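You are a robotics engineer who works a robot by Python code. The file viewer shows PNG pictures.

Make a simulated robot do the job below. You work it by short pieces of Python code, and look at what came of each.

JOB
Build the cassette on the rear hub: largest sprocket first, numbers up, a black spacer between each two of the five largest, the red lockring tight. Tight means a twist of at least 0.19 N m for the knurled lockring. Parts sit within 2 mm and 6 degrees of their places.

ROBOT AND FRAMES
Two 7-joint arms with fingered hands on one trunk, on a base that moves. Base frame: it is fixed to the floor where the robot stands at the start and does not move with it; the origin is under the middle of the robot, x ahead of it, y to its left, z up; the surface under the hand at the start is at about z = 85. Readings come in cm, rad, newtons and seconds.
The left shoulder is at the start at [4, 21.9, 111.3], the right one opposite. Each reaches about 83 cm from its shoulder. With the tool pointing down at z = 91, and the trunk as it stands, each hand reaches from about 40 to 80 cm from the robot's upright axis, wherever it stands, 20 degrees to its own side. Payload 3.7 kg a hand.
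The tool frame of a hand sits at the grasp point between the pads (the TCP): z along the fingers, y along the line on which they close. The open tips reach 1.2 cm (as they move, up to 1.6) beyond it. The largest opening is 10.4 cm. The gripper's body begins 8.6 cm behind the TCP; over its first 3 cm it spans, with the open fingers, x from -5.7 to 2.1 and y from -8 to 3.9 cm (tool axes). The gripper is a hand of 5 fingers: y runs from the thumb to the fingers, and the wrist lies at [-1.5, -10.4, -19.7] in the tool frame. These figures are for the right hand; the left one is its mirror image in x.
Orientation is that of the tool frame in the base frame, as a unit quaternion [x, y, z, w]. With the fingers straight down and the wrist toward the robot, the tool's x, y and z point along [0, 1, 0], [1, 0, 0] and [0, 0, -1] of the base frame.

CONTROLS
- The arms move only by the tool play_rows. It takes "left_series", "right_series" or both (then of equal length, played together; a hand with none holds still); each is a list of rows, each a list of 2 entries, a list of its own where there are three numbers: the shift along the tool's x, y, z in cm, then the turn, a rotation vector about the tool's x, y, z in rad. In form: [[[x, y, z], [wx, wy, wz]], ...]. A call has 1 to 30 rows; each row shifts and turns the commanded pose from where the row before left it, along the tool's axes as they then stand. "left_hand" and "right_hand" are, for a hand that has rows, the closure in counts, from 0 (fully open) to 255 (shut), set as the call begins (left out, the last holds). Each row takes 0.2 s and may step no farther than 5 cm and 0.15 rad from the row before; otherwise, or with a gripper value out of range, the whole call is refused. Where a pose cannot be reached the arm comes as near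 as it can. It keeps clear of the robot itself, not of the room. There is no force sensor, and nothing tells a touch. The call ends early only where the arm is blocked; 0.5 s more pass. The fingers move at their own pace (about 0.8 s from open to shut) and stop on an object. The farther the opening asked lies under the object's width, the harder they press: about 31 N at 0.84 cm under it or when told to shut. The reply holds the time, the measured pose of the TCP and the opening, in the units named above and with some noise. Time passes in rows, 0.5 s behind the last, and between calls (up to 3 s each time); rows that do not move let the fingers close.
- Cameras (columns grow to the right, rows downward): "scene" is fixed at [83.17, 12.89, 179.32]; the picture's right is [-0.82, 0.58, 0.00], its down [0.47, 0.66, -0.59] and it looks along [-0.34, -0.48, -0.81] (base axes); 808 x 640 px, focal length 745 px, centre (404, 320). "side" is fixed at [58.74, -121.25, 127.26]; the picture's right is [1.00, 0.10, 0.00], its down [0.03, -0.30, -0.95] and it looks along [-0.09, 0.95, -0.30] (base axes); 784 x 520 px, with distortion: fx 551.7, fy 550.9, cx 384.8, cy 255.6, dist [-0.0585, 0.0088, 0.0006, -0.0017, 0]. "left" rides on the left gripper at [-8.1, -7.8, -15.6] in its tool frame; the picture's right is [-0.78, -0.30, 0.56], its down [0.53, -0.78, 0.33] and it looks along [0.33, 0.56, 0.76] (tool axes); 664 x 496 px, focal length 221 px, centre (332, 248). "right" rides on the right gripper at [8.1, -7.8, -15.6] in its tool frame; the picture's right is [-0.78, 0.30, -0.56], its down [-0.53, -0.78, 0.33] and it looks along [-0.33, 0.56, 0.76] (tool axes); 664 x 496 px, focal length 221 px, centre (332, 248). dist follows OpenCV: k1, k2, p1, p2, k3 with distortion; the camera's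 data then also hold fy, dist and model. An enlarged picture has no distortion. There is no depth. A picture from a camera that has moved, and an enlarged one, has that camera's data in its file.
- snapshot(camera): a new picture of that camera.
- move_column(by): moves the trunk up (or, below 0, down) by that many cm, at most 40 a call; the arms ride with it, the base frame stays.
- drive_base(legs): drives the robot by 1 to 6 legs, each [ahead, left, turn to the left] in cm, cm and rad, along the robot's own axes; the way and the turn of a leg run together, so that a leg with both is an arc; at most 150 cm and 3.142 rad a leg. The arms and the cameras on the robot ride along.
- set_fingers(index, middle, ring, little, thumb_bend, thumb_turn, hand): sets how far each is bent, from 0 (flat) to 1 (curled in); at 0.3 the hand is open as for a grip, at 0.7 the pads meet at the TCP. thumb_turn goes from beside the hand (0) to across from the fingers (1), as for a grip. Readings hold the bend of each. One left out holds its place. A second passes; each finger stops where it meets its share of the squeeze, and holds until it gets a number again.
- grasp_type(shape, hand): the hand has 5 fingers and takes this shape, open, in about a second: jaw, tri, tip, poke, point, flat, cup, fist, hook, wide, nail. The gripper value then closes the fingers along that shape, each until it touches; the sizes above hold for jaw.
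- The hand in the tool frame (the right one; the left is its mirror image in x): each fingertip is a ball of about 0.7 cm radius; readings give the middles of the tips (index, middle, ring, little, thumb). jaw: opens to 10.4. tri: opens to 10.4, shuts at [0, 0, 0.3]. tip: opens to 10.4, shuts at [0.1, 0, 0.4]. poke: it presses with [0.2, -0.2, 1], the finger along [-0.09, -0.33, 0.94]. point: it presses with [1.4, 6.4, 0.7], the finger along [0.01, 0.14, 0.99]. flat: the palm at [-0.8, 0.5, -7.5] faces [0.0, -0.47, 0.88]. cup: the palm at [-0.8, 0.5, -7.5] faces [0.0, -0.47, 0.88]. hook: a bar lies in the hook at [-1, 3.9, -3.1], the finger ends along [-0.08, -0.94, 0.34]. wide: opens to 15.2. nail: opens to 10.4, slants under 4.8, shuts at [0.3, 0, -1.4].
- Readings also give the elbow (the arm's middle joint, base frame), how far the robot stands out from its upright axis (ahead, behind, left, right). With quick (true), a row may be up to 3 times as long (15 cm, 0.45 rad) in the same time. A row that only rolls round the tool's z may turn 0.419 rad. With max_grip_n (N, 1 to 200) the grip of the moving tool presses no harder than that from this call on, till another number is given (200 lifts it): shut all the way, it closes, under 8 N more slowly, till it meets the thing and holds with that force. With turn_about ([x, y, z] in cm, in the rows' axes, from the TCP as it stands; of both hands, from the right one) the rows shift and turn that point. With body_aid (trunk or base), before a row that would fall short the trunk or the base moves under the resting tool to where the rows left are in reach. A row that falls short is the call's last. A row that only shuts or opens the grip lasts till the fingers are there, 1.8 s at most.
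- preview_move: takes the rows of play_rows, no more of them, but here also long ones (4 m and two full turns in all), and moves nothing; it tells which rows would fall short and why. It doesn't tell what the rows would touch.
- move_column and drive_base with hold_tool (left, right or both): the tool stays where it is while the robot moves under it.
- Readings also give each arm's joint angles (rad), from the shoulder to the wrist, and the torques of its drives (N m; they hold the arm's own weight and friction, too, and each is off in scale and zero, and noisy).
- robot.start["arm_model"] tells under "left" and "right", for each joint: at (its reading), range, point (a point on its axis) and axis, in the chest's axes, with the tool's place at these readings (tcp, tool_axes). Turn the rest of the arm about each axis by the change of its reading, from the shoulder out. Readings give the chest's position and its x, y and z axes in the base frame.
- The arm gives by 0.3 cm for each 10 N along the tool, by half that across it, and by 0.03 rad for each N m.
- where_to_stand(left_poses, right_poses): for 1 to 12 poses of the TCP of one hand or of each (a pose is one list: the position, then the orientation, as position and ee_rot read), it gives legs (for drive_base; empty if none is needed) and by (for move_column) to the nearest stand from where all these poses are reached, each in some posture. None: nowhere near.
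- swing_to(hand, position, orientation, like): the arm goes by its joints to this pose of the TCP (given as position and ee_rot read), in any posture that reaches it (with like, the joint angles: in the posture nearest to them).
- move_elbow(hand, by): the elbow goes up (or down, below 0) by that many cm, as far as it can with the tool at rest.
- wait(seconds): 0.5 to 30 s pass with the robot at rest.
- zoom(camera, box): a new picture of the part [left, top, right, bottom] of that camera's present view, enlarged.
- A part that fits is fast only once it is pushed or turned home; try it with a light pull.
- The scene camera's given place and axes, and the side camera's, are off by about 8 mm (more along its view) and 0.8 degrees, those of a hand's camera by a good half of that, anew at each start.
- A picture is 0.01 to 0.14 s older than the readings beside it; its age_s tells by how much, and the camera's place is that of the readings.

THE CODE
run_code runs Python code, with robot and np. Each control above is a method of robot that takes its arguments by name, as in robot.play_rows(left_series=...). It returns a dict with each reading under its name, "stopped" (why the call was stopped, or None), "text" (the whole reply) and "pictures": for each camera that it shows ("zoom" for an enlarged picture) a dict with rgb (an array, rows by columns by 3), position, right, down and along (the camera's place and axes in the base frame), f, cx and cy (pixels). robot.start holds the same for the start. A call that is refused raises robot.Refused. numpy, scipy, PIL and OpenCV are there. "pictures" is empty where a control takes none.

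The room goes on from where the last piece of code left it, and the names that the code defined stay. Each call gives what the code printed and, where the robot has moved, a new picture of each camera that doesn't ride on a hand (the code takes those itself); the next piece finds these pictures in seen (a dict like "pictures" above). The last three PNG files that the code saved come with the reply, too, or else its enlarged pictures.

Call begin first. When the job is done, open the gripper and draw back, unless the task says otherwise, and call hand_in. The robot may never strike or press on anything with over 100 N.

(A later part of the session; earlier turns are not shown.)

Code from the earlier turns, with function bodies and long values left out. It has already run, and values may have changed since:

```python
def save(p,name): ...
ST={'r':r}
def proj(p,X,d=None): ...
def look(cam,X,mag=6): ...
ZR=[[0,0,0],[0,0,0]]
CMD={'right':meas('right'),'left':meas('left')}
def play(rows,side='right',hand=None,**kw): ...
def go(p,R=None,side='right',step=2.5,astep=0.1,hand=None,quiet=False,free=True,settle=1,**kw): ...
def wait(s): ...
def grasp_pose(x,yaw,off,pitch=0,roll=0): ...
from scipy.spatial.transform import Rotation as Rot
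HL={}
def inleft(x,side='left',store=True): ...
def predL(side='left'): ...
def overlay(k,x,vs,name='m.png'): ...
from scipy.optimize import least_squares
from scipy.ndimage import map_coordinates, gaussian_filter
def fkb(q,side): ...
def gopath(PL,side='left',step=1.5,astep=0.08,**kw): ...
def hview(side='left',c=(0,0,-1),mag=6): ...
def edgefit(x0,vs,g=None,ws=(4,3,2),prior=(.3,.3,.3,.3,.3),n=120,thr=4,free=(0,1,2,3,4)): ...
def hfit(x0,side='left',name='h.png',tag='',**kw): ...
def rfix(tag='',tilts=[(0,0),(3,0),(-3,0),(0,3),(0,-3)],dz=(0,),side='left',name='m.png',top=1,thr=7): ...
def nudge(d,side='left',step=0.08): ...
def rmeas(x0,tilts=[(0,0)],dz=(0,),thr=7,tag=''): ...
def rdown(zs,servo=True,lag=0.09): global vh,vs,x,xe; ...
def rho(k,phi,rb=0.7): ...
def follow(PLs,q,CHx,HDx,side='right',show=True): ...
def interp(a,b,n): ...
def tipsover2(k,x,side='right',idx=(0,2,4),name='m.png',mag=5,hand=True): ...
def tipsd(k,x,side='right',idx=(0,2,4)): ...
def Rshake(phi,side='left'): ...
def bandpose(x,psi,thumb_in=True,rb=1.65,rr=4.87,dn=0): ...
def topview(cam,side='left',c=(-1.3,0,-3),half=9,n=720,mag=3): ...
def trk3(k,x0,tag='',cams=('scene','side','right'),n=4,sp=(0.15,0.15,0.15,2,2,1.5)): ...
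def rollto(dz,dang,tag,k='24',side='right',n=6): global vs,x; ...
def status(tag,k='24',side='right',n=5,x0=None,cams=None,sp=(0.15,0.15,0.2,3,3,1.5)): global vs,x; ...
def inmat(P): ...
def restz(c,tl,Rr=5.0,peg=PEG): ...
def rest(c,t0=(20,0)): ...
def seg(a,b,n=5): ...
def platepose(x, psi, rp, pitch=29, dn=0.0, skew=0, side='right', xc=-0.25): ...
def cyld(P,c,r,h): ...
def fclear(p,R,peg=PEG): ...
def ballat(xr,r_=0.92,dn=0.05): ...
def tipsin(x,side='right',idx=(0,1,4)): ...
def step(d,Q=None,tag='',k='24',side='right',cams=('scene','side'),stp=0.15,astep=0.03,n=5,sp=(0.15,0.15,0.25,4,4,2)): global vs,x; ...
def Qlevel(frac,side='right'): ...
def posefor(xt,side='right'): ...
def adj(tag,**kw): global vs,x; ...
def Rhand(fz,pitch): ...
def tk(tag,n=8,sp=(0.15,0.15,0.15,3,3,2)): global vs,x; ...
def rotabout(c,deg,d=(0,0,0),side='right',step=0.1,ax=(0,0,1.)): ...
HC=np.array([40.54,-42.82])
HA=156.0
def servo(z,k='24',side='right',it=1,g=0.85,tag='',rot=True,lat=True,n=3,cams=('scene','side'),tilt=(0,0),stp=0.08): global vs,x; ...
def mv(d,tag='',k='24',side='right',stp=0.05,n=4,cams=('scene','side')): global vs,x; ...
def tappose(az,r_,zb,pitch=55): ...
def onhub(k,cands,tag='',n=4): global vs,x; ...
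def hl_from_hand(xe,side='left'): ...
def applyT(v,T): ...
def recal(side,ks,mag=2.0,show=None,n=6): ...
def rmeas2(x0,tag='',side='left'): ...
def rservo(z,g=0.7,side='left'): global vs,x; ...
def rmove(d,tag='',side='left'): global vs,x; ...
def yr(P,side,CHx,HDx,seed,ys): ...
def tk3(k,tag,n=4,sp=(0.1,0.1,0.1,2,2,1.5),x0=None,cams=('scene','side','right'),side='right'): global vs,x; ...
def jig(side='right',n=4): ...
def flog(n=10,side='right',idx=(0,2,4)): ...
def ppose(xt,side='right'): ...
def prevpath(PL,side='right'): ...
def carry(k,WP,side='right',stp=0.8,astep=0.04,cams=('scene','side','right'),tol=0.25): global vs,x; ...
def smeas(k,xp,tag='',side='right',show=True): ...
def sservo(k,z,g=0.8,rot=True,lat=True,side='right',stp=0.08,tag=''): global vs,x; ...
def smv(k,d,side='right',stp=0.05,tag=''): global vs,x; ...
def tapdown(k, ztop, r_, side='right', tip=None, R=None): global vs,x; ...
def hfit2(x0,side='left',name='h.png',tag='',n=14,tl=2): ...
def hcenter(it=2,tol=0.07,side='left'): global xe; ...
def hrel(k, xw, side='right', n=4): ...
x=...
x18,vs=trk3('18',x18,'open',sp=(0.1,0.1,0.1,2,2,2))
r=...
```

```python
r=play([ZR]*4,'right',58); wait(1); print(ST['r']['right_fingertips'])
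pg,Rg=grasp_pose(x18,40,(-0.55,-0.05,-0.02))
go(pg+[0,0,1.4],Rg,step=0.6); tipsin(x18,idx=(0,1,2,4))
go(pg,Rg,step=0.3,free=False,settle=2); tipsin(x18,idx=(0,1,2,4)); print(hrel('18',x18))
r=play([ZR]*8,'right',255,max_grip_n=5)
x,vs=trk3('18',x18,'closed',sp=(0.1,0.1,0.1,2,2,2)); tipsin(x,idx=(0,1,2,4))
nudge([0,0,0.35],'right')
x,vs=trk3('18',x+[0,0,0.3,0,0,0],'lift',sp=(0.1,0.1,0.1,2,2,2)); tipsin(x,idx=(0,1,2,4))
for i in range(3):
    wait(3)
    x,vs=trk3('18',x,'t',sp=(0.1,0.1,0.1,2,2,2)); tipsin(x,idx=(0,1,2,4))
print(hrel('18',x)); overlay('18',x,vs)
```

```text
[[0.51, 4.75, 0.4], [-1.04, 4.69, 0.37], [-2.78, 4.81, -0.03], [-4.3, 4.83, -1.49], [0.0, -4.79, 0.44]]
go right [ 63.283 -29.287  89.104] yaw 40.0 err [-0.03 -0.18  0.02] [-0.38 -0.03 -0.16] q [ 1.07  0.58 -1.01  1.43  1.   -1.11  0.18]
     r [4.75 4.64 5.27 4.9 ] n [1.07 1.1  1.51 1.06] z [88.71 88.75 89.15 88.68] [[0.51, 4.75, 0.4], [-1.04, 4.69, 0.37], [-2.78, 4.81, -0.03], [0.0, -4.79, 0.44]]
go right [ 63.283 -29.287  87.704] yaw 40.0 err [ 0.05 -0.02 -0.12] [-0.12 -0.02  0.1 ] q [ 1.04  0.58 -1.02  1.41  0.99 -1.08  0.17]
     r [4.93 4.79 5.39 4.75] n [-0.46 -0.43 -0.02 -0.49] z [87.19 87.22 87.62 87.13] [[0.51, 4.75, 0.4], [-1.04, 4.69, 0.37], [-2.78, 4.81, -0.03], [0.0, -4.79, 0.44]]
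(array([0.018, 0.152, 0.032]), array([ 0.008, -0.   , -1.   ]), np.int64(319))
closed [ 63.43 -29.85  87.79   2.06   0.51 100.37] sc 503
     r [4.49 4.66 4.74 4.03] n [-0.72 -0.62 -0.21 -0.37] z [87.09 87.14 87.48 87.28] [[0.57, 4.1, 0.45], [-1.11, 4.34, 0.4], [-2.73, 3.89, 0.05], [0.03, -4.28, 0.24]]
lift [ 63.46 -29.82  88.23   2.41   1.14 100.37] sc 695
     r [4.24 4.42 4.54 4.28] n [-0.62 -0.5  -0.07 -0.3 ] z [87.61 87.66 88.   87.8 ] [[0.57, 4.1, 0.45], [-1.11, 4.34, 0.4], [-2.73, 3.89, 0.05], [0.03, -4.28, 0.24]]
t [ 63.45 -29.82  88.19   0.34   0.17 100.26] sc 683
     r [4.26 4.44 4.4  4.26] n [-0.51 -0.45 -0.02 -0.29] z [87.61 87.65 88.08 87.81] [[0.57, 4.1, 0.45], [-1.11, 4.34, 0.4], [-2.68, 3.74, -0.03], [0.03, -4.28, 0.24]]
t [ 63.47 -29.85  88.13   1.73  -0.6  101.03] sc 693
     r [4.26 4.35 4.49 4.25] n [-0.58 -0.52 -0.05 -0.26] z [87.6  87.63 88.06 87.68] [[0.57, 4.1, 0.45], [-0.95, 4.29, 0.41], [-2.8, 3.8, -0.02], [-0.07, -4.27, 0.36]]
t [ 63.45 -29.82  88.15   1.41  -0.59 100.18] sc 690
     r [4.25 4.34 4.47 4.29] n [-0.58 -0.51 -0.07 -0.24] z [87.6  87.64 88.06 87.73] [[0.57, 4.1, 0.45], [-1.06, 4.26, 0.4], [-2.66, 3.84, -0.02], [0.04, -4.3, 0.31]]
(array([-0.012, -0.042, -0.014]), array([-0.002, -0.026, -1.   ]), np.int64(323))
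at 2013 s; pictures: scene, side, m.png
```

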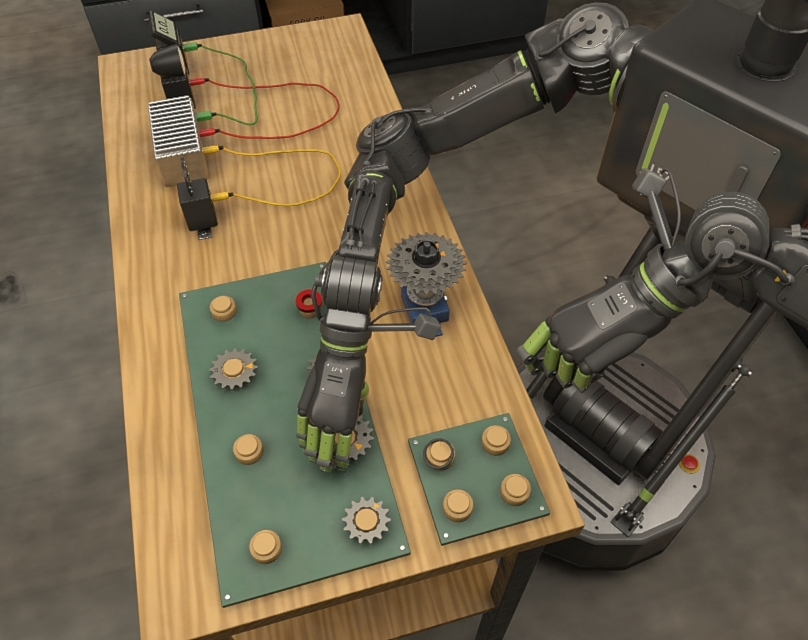

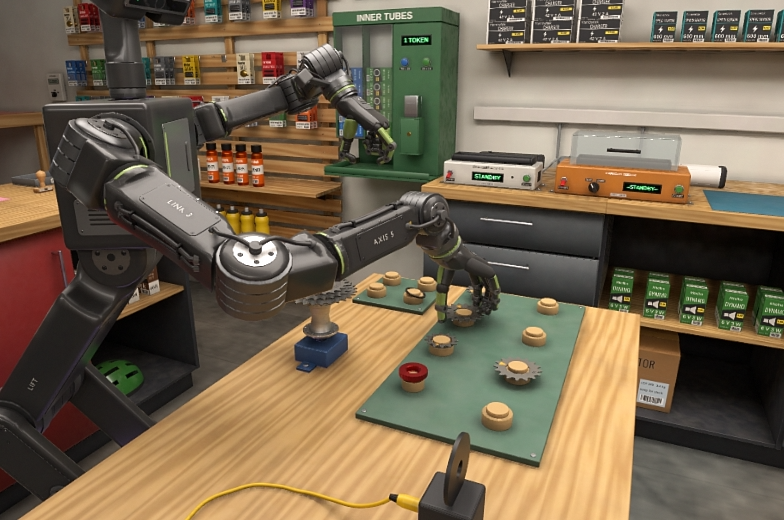

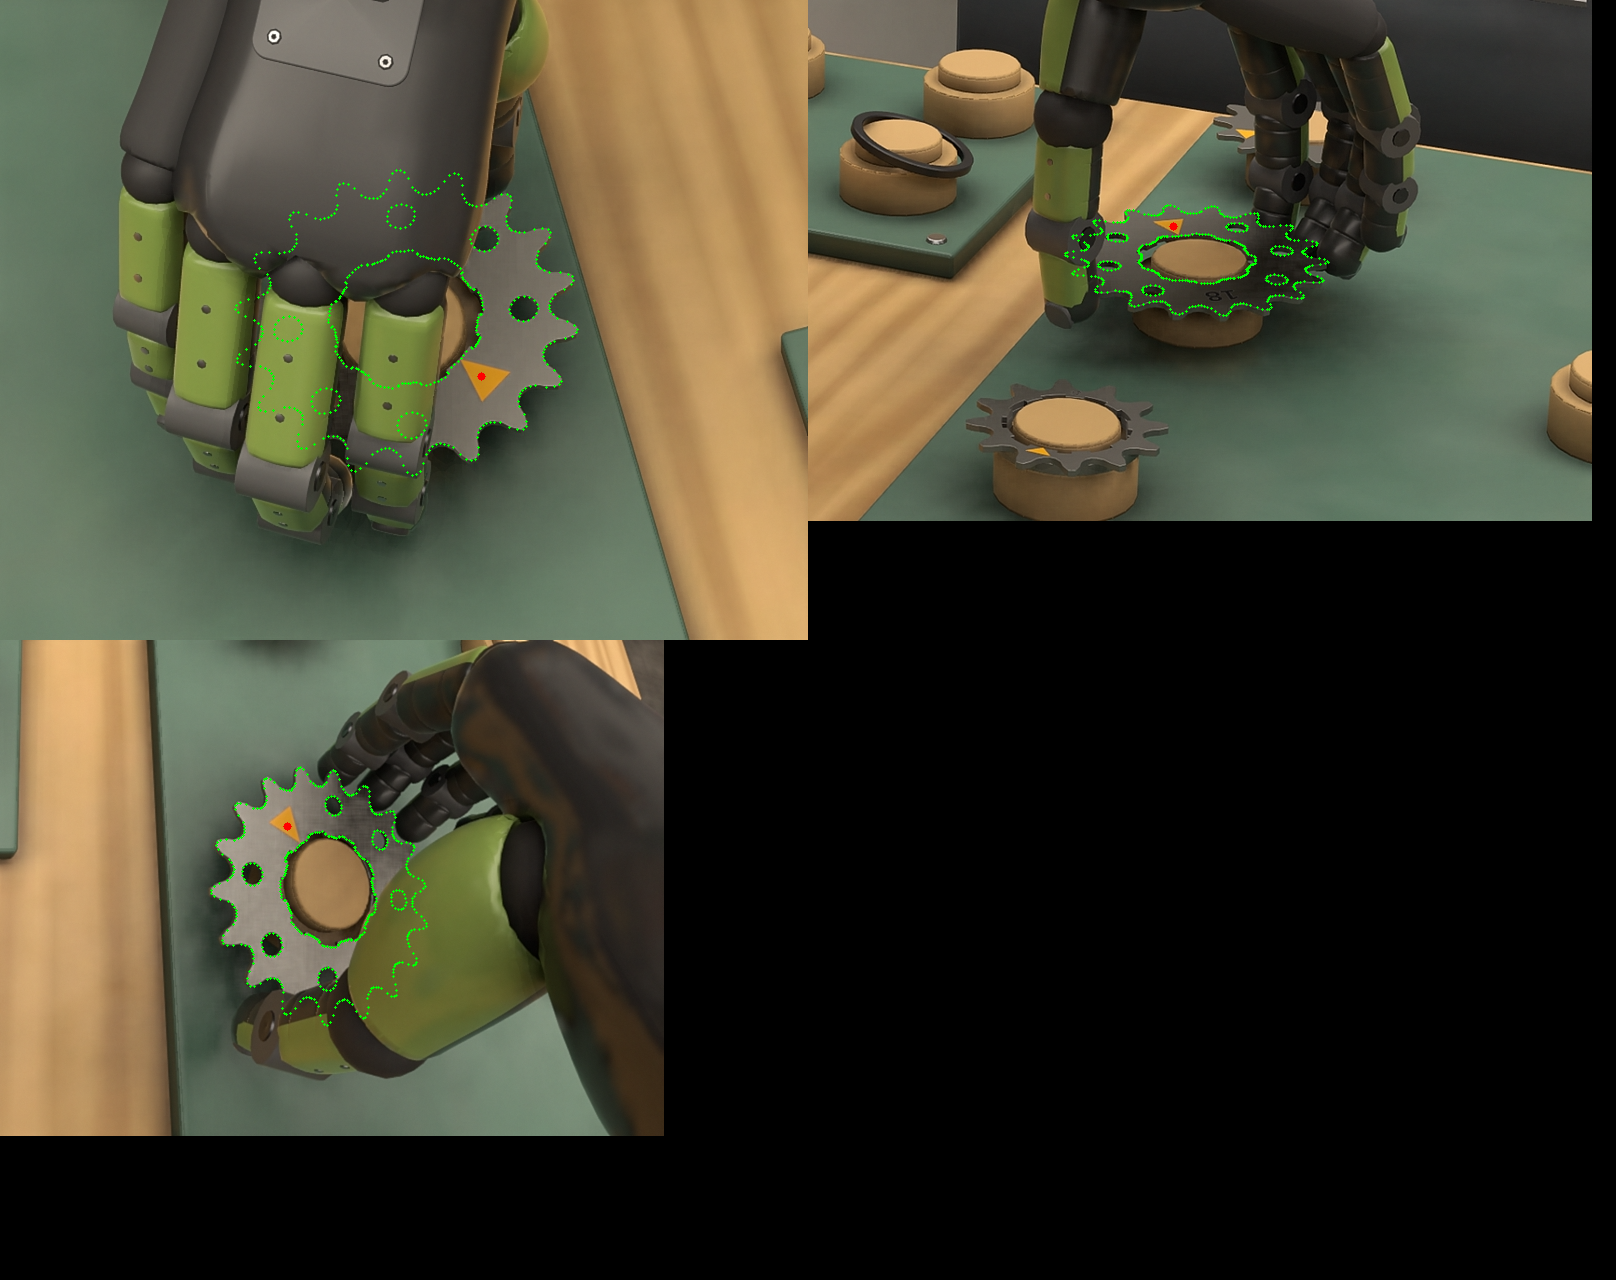

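```python
for i in range(4):
    wait(5)
    x,vs=trk3('18',x,'t',sp=(0.1,0.1,0.1,2,2,2)); print('    ',hrel('18',x))
inleft(x,'right')
nudge([0,0,0.9],'right',step=0.15)
x,vs=trk3('18',predL('right'),'lift',sp=(0.1,0.1,0.1,2,2,2)); tipsin(x,idx=(0,1,2,4)); inleft(x,'right'); print(hrel('18',x))
z0=x[5]
WP=[[62.5,-31,91.3,0,0,z0],[55,-38,93,0,0,z0+25],[53.5,-39.5,102.3,0,0,z0+32],[*HC,102.5,0,0,HA],[*HC,101.0,0,0,HA]]
PL=[ppose(w) for w in WP]; print(prevpath(PL+[ppose([*HC,98.8,0,0,HA])]))
overlay('18',x,vs)
```

```text
t [ 63.44 -29.81  88.18   1.26  -0.27 100.22] sc 663
     (array([ 0.005, -0.038, -0.038]), array([-0.007, -0.02 , -1.   ]), np.int64(329))
t [ 63.45 -29.81  88.13   1.8   -0.74  99.84] sc 689
     (array([-0.001, -0.035,  0.006]), array([-0.007, -0.033, -1.   ]), np.int64(324))
t [ 63.45 -29.82  88.14   1.69  -0.8  100.43] sc 689
     (array([-0.017, -0.035, -0.002]), array([-0.005, -0.031, -1.   ]), np.int64(326))
t [ 63.46 -29.83  88.14   1.61  -0.89 100.14] sc 697
     (array([-0.024, -0.038, -0.012]), array([-0.004, -0.031, -1.   ]), np.int64(325))
      in right [-0.53 -0.21 -0.09] n [-0.009 -0.027 -1.   ] zero dir 91.4 [[0.57, 4.1, 0.45], [-1.24, 4.36, 0.44], [0.02, -4.24, 0.43]]
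lift [ 63.31 -29.88  89.03   1.6   -0.87 100.72] sc 504
     r [4.28 4.43 4.52 4.23] n [-0.58 -0.49 -0.06 -0.12] z [88.5  88.57 88.96 88.7 ] [[0.57, 4.1, 0.45], [-1.1, 4.31, 0.38], [-2.66, 3.84, -0.02], [-0.11, -4.3, 0.23]]
      in right [-0.47 -0.36 -0.08] n [-0.009 -0.027 -1.   ] zero dir 91.4 [[0.57, 4.1, 0.45], [-1.1, 4.31, 0.38], [-0.11, -4.3, 0.23]]
(array([-0.045, -0.046, -0.008]), array([-0.004, -0.027, -1.   ]), np.int64(323))
every row is in reach
right fingertips at the last pose, as now bent (base frame): [[39.0, -38.6, 98.1], [40.7, -38.3, 98.1], [42.3, -38.6, 98.6], [43.9, -38.4, 99.8], [40.5, -47.0, 98.5]]
at 2035 s; pictures: scene, side, m.png
```

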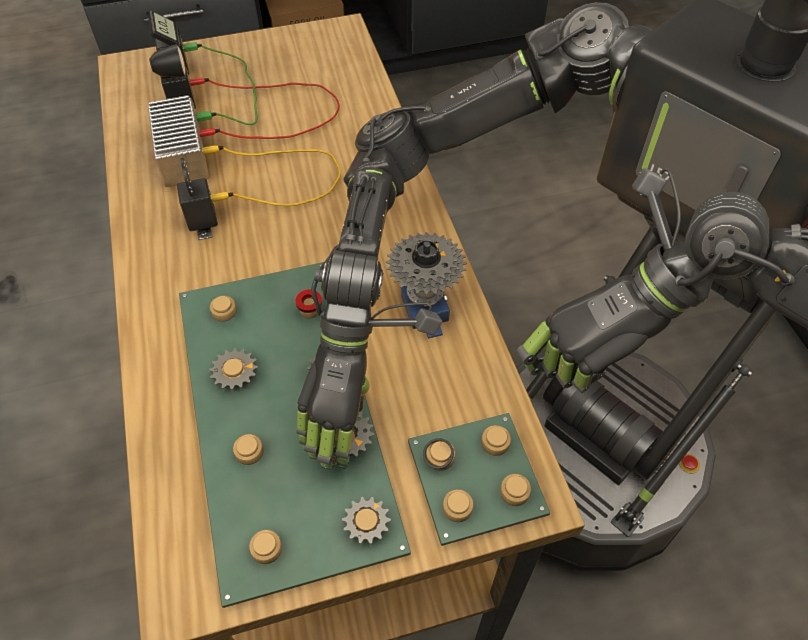

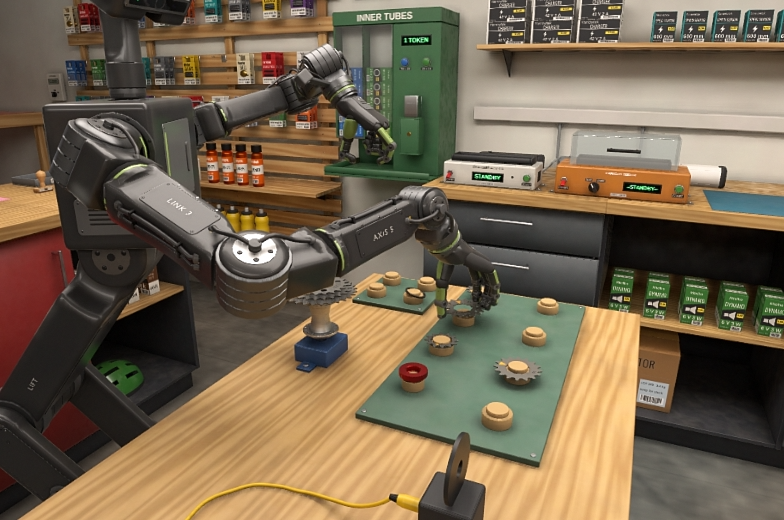

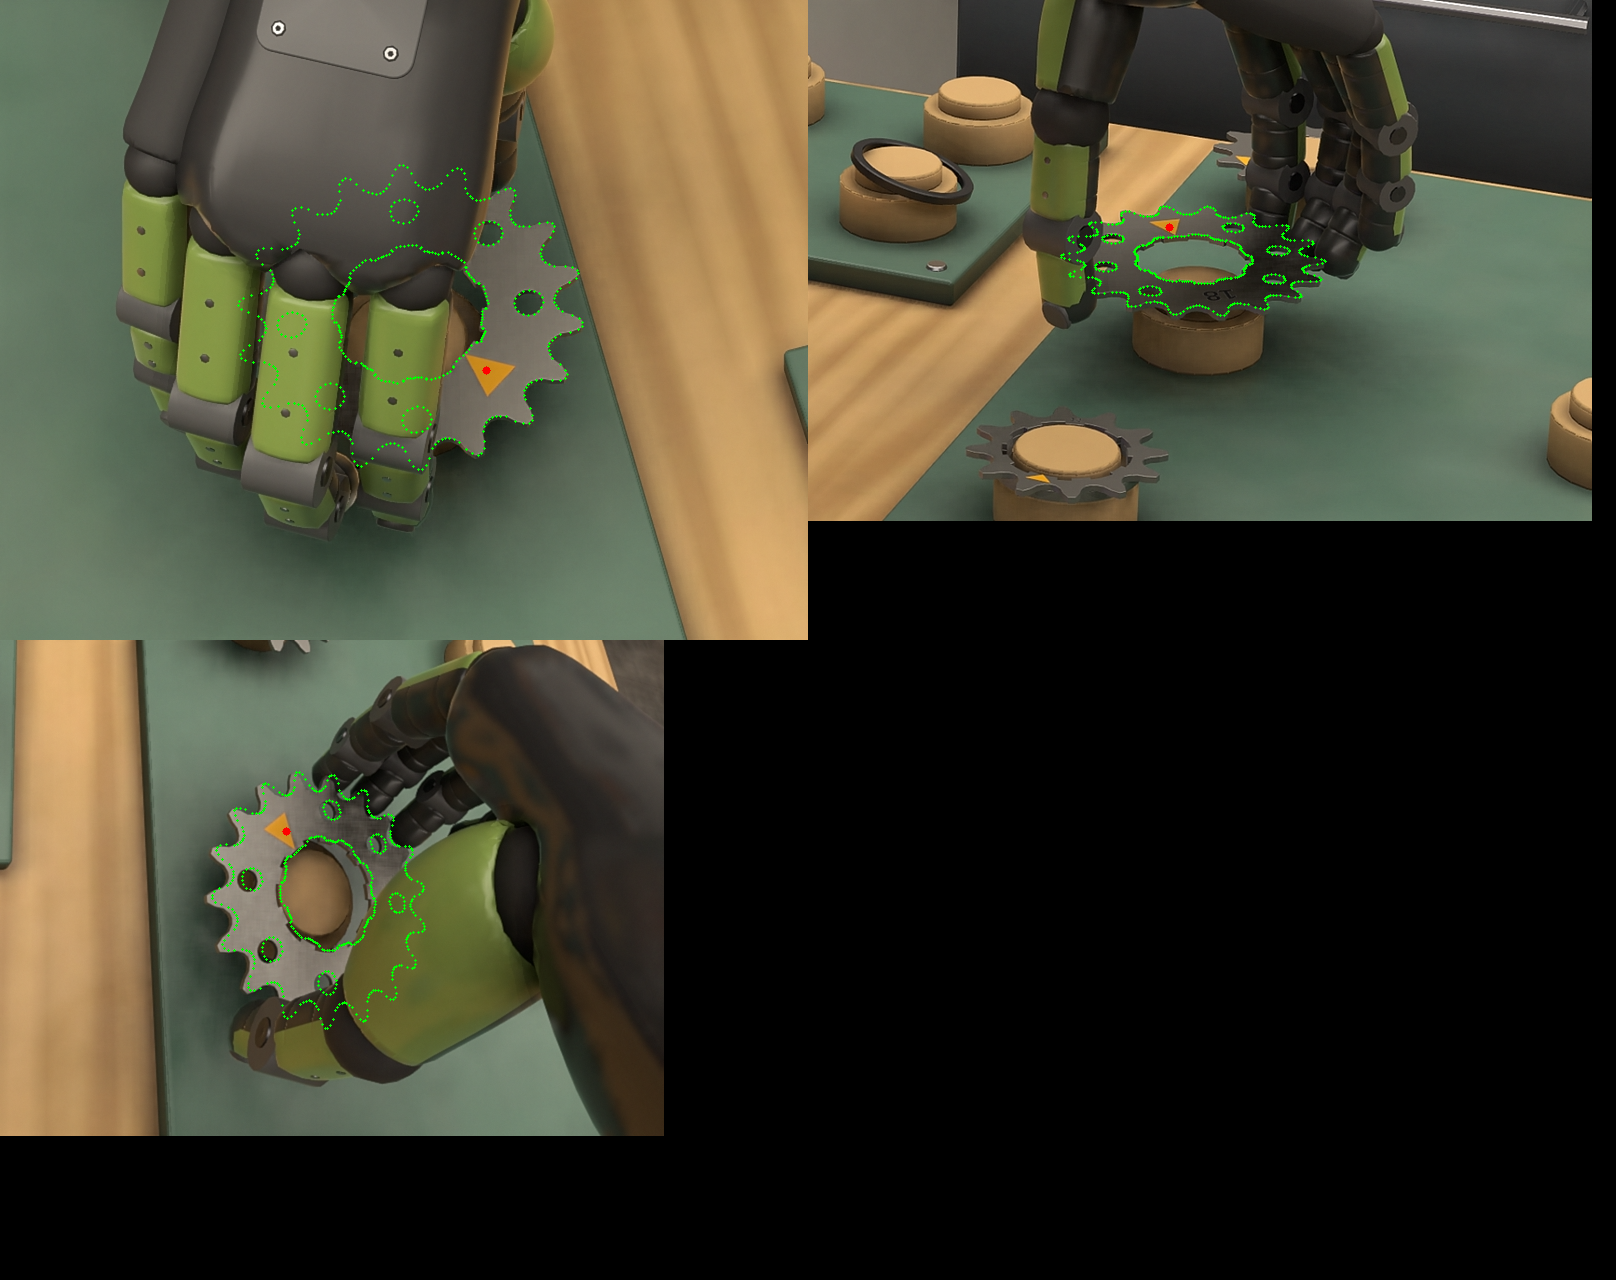

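```python
ok=carry('18',WP)
print(hrel('18',x))
if ok:
    x,vs=smeas('18',x); sservo('18',100.1,stp=0.2); sservo('18',99.9)
overlay('18',x,vs)
```

```text
wp [ 62.59 -30.88  91.21   0.64   0.03 100.59] sc 636
      in right [-0.47 -0.14 -0.02] n [-0.017 -0.033 -0.999] zero dir 92.0 [[0.57, 4.1, 0.45], [-1.1, 4.31, 0.38], [0.02, -4.32, 0.25]]
      shift 0.23 turn 0.6 ([17.6, 11.1], [35.76, -59.14, 105.74])
wp [ 55.   -38.07  93.17   1.85   2.26 125.43] sc 623
      in right [-0.46 -0.17 -0.21] n [-0.065 -0.047 -0.997] zero dir 95.2 [[0.57, 4.1, 0.45], [-1.1, 4.31, 0.38], [0.02, -4.32, 0.25]]
      shift 0.19 turn 2.9 ([26.1, 15.8], [31.05, -67.22, 106.95])
wp [ 53.58 -39.29 102.34   1.01   3.1  133.15] sc 147
      in right [-0.45  0.05 -0.24] n [-0.122 -0.047 -0.991] zero dir 98.5 [[0.67, 3.83, 0.38], [-1.22, 4.07, 0.41], [-0.07, -4.14, 0.33]]
      shift 0.22 turn 3.3 ([27.1, 21.9], [31.57, -67.83, 110.43])
wp [ 40.48 -42.62 102.63   3.06   8.32 157.16] sc 202
      in right [-0.45  0.27 -0.4 ] n [-0.258 -0.113 -0.959] zero dir 108.4 [[0.6, 3.92, 0.38], [-1.17, 4.11, 0.41], [0.06, -4.07, 0.33]]
      shift 0.27 turn 9.0 ([33.6, 24.2], [23.06, -74.89, 112.94])
CHANGED
(array([-0.057,  0.16 , -0.395]), array([-0.335, -0.15 , -0.93 ]), np.int64(347))
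at 2048 s; pictures: scene, side, m.png
```

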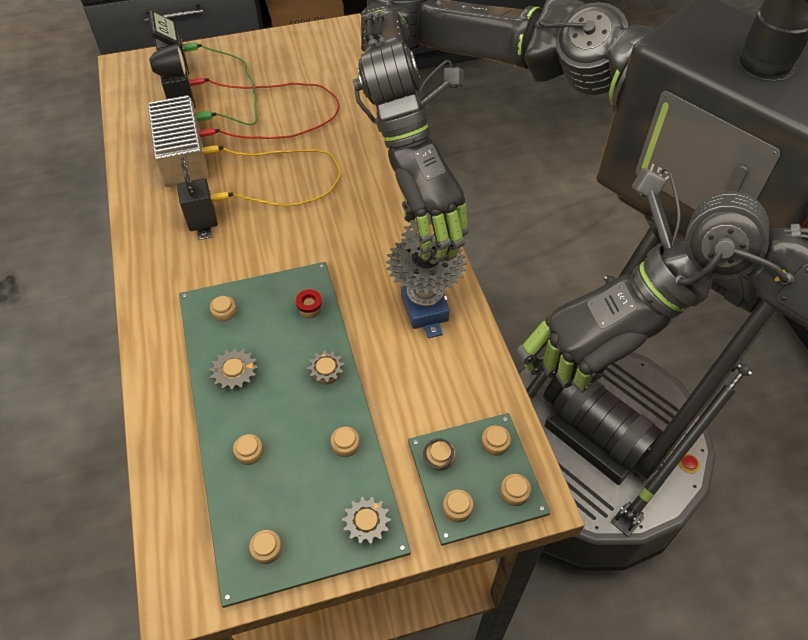

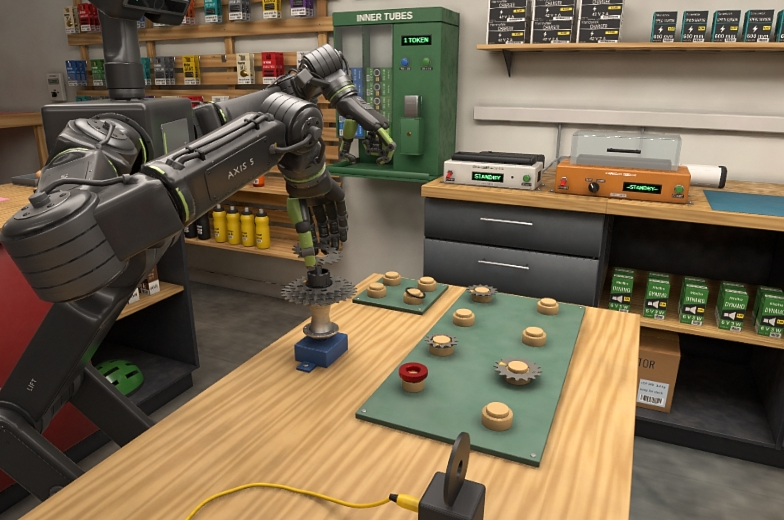

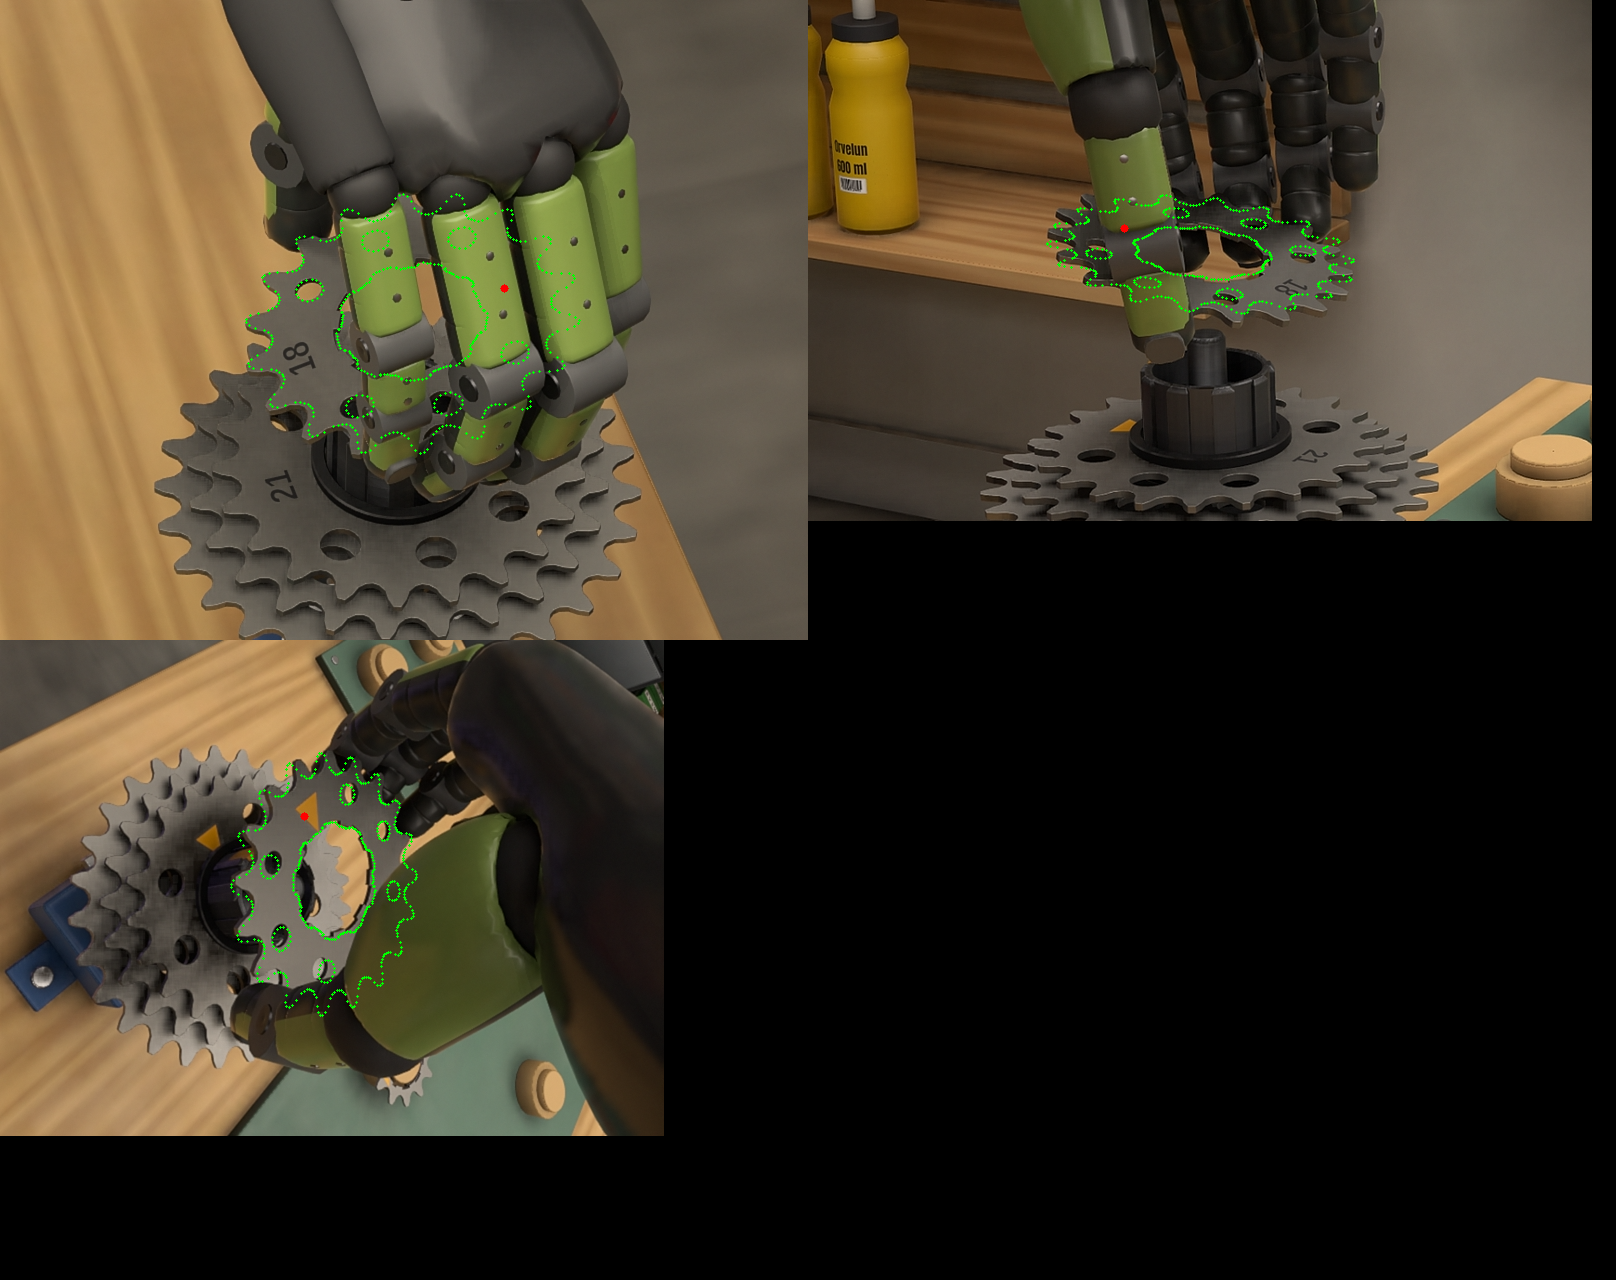

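```python
x,vs=trk3('18',x,'now',sp=(0.1,0.1,0.15,4,4,2),n=8)
print(hrel('18',x))
wait(0.5)
x,vs=trk3('18',x,'0.5 s',sp=(0.1,0.1,0.15,4,4,2),n=8); tipsin(x,idx=(0,1,2,4))
print(hrel('18',x)); overlay('18',x,vs)
```

```text
now [ 40.45 -42.58 102.63   4.74  13.43 155.75] sc 595
(array([-0.055,  0.16 , -0.399]), array([-0.335, -0.151, -0.93 ]), np.int64(340))
0.5 s [ 40.47 -42.61 102.63   4.62  13.69 155.67] sc 608
     r [3.46 3.78 4.31 4.49] n [-1.58 -1.03 -0.2  -0.16] z [101.51 101.68 102.15 102.02] [[0.6, 3.92, 0.38], [-1.17, 4.11, 0.41], [-2.8, 3.91, 0.15], [0.06, -4.07, 0.33]]
(array([-0.058,  0.163, -0.395]), array([-0.335, -0.151, -0.93 ]), np.int64(336))
at 2049 s; pictures: scene, side, m.png
```

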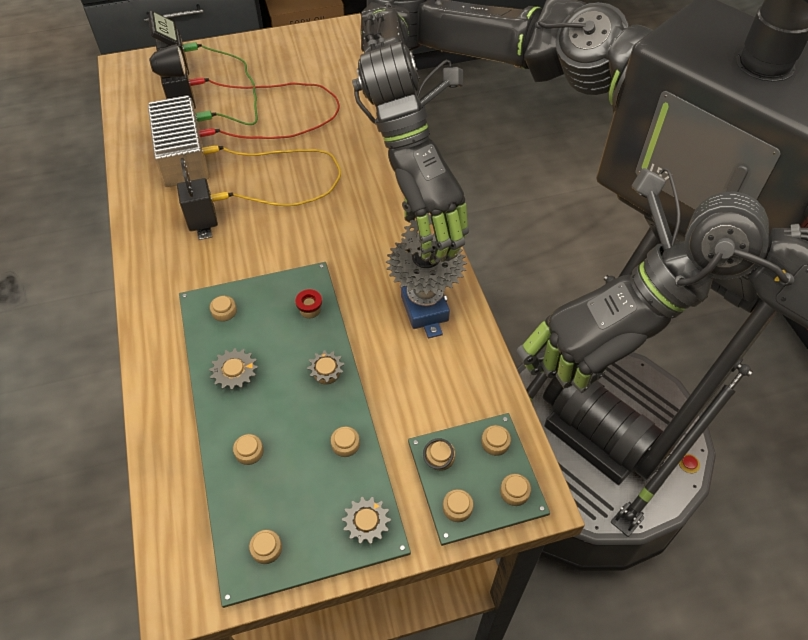

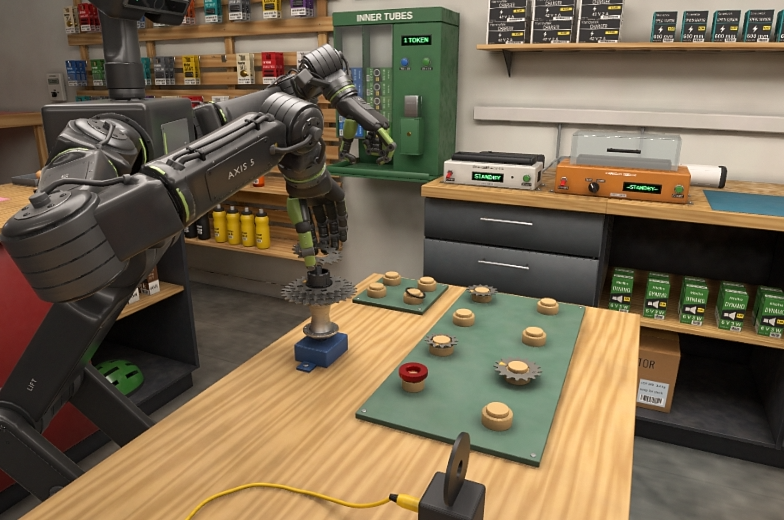

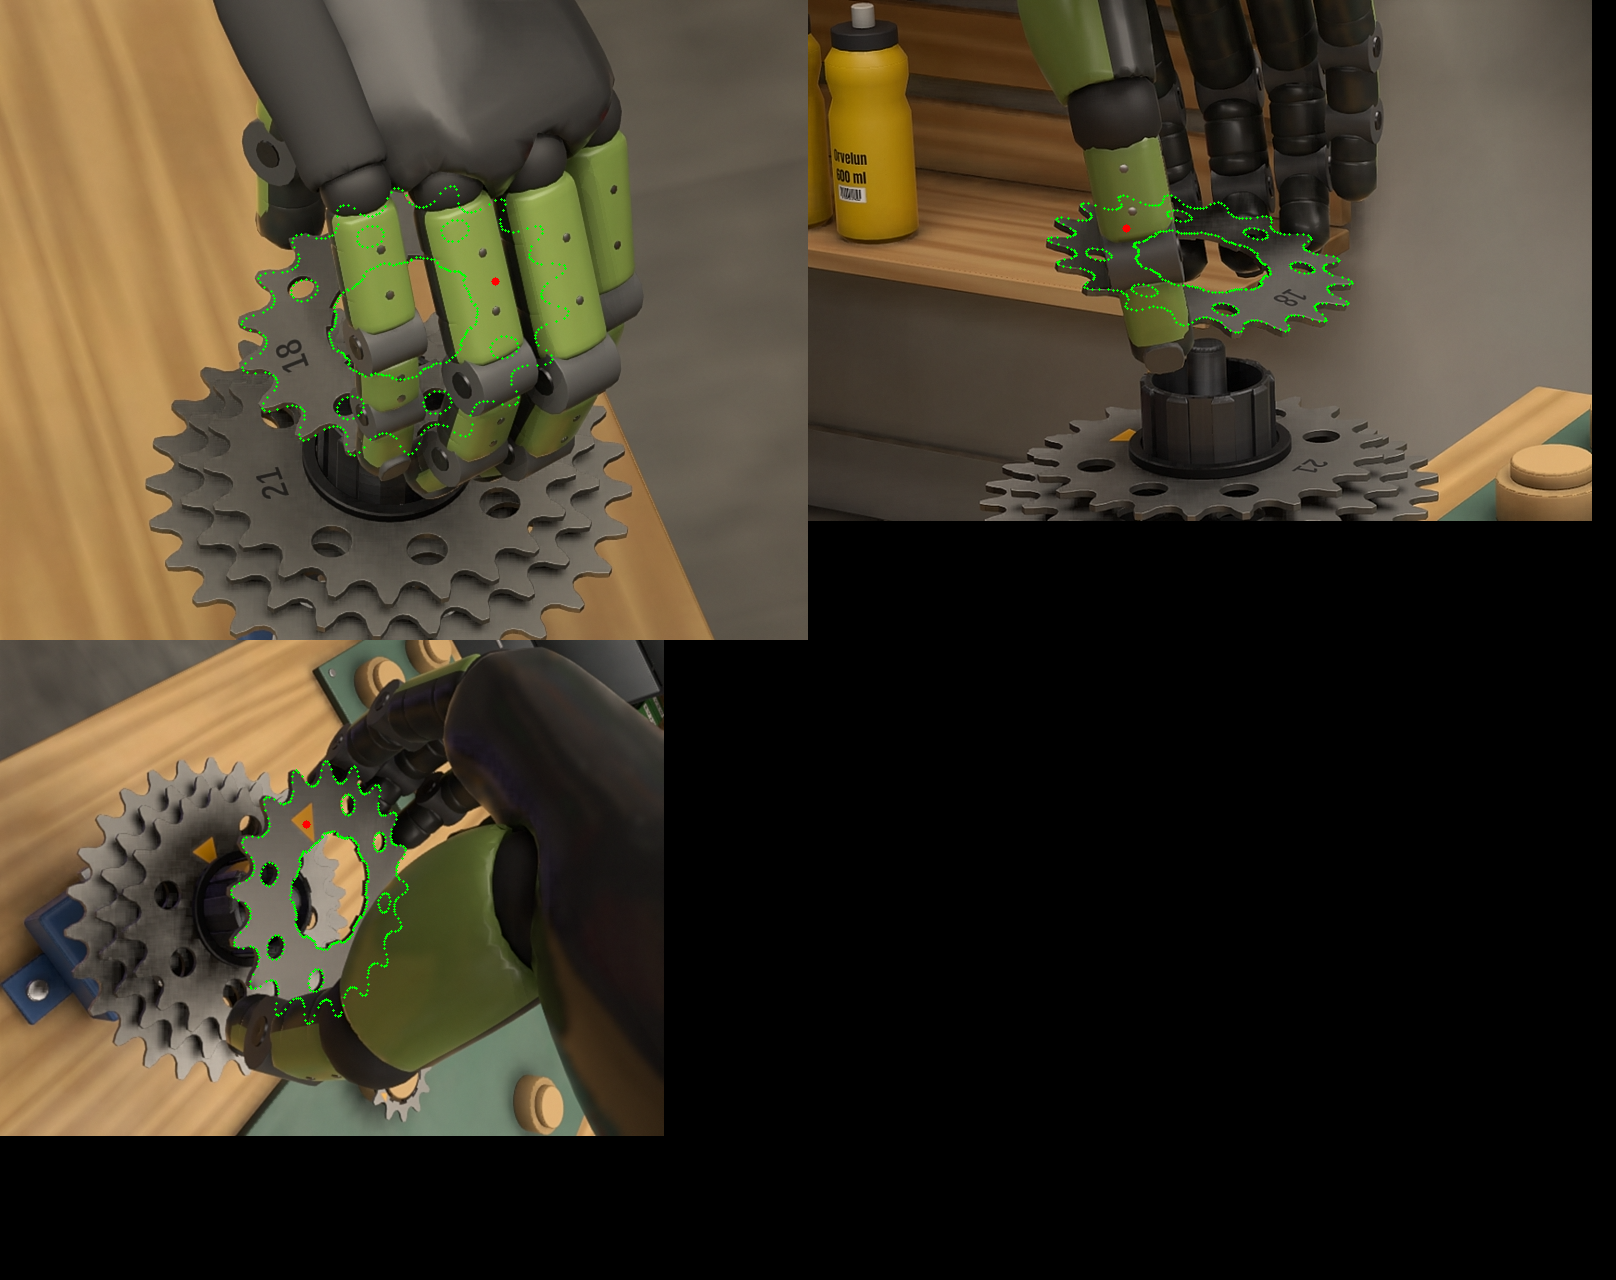

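```python
def pegfit(c0,r_=1.95,show=None):
    c=np.array(c0[:2],float); out=[]
    for cam in ('scene','side'):
        v=look(cam,[*c,87],6); im=gaussian_filter(v['rgb'].astype(np.float32),(0.7,0.7,0)); L=im[...,0]-im[...,1]
        out.append((v,L))
    a=np.linspace(0,2*np.pi,120,endpoint=False); e=np.c_[np.cos(a),np.sin(a),0*a]
    for w in (10,5,3):
        O=[]
        for v,L in out:
            vv=np.array(v['position'])-np.r_[c,87]; dn=e@vv/np.linalg.norm(vv[:2]); z=np.where(dn>0,86.03,87.55); use=(dn<0.0)&(dn>(-2 if v is out[0][0] else -0.4))|((dn>0.05)&(dn<0.6))
            X=lambda c,z=z:np.c_[c+r_*e[:,:2],z]
            u=proj(v,X(c)); tt=proj(v,X(c)+0.02*np.c_[-e[:,1],e[:,0],0*a])-u; N=np.c_[tt[:,1],-tt[:,0]]; N/=np.linalg.norm(N,axis=1)[:,None]; N*=np.sign(((proj(v,X(c)+0.02*e)-u)*N).sum(1))[:,None]
            s=np.arange(-w-1,w+1.01,0.25); P=u[:,None]+N[:,None]*s[None,:,None]; C=map_coordinates(L,[P[...,1],P[...,0]],order=1); G=C[:,:-8]-C[:,8:]; j=G.argmax(1); ok=use&(G.max(1)>10)
            O.append((v,X,ok,N,u+N*s[4:-4][j][:,None]))
        s_=least_squares(lambda c:np.concatenate([((proj(v,X(c))-q)*N).sum(1)[ok] for v,X,ok,N,q in O]),c,loss='cauchy',f_scale=1.0); c=s_.x
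    print('peg',np.round(c,3),[int(o[2].sum()) for o in O],'med %.2f'%np.median(abs(s_.fun))); return c
P18=pegfit([63.59,-29.74])
inleft(x,'right')
p_,R_=CMD['right']
def yawed(R,deg): return Rot.from_euler('z',deg,degrees=True).as_matrix()@R
c_,M_=HL['right']
PL=[(np.array([53.5,-39.5,102.6])-yawed(R_,-20)@c_,yawed(R_,-20)),(np.array([56,-37,94])-yawed(R_,-30)@c_,yawed(R_,-30)),(np.r_[P18,91.5]-yawed(R_,-52)@c_,yawed(R_,-52))]
print(prevpath(PL))
gopath(PL,'right',step=1.0,astep=0.05)
x,vs=trk3('18',predL('right'),'back',sp=(0.15,0.15,0.15,4,4,2),n=8); tipsin(x,idx=(0,1,2,4)); print(hrel('18',x)); overlay('18',x,vs)
```

```text
peg [ 63.608 -29.724] [83, 39] med 0.50
      in right [-0.44  0.28 -0.41] n [-0.344 -0.147 -0.928] zero dir 114.8 [[0.6, 3.92, 0.38], [-1.17, 4.11, 0.41], [0.06, -4.07, 0.33]]
every row is in reach
right fingertips at the last pose, as now bent (base frame): [[65.6, -26.6, 90.4], [66.9, -27.7, 90.6], [67.9, -29.0, 91.2], [68.7, -30.1, 92.6], [60.1, -32.5, 91.0]]
q [1.121, 0.557, -1.028, 1.457, 0.948, -1.22, 0.134] [36.74, -57.33, 105.83] [1.33, -25.67, 116.79]
   err [-0.04  0.02 -0.06] [0.02 0.04 0.22] [[0.58, 3.82, 0.48], [-1.12, 3.97, 0.33], [0.15, -4.13, 0.31]]
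back [ 63.43 -29.84  91.54  13.61   4.35 103.57] sc 643
     r [3.56 3.86 4.51 4.32] n [-1.77 -1.08 -0.34 -0.25] z [90.24 90.59 90.97 90.84] [[0.58, 3.82, 0.48], [-1.12, 3.97, 0.33], [-2.8, 3.91, 0.15], [0.15, -4.13, 0.31]]
(array([-0.052,  0.143, -0.385]), array([-0.324, -0.156, -0.933]), np.int64(322))
at 2057 s; pictures: scene, side, m.png
```

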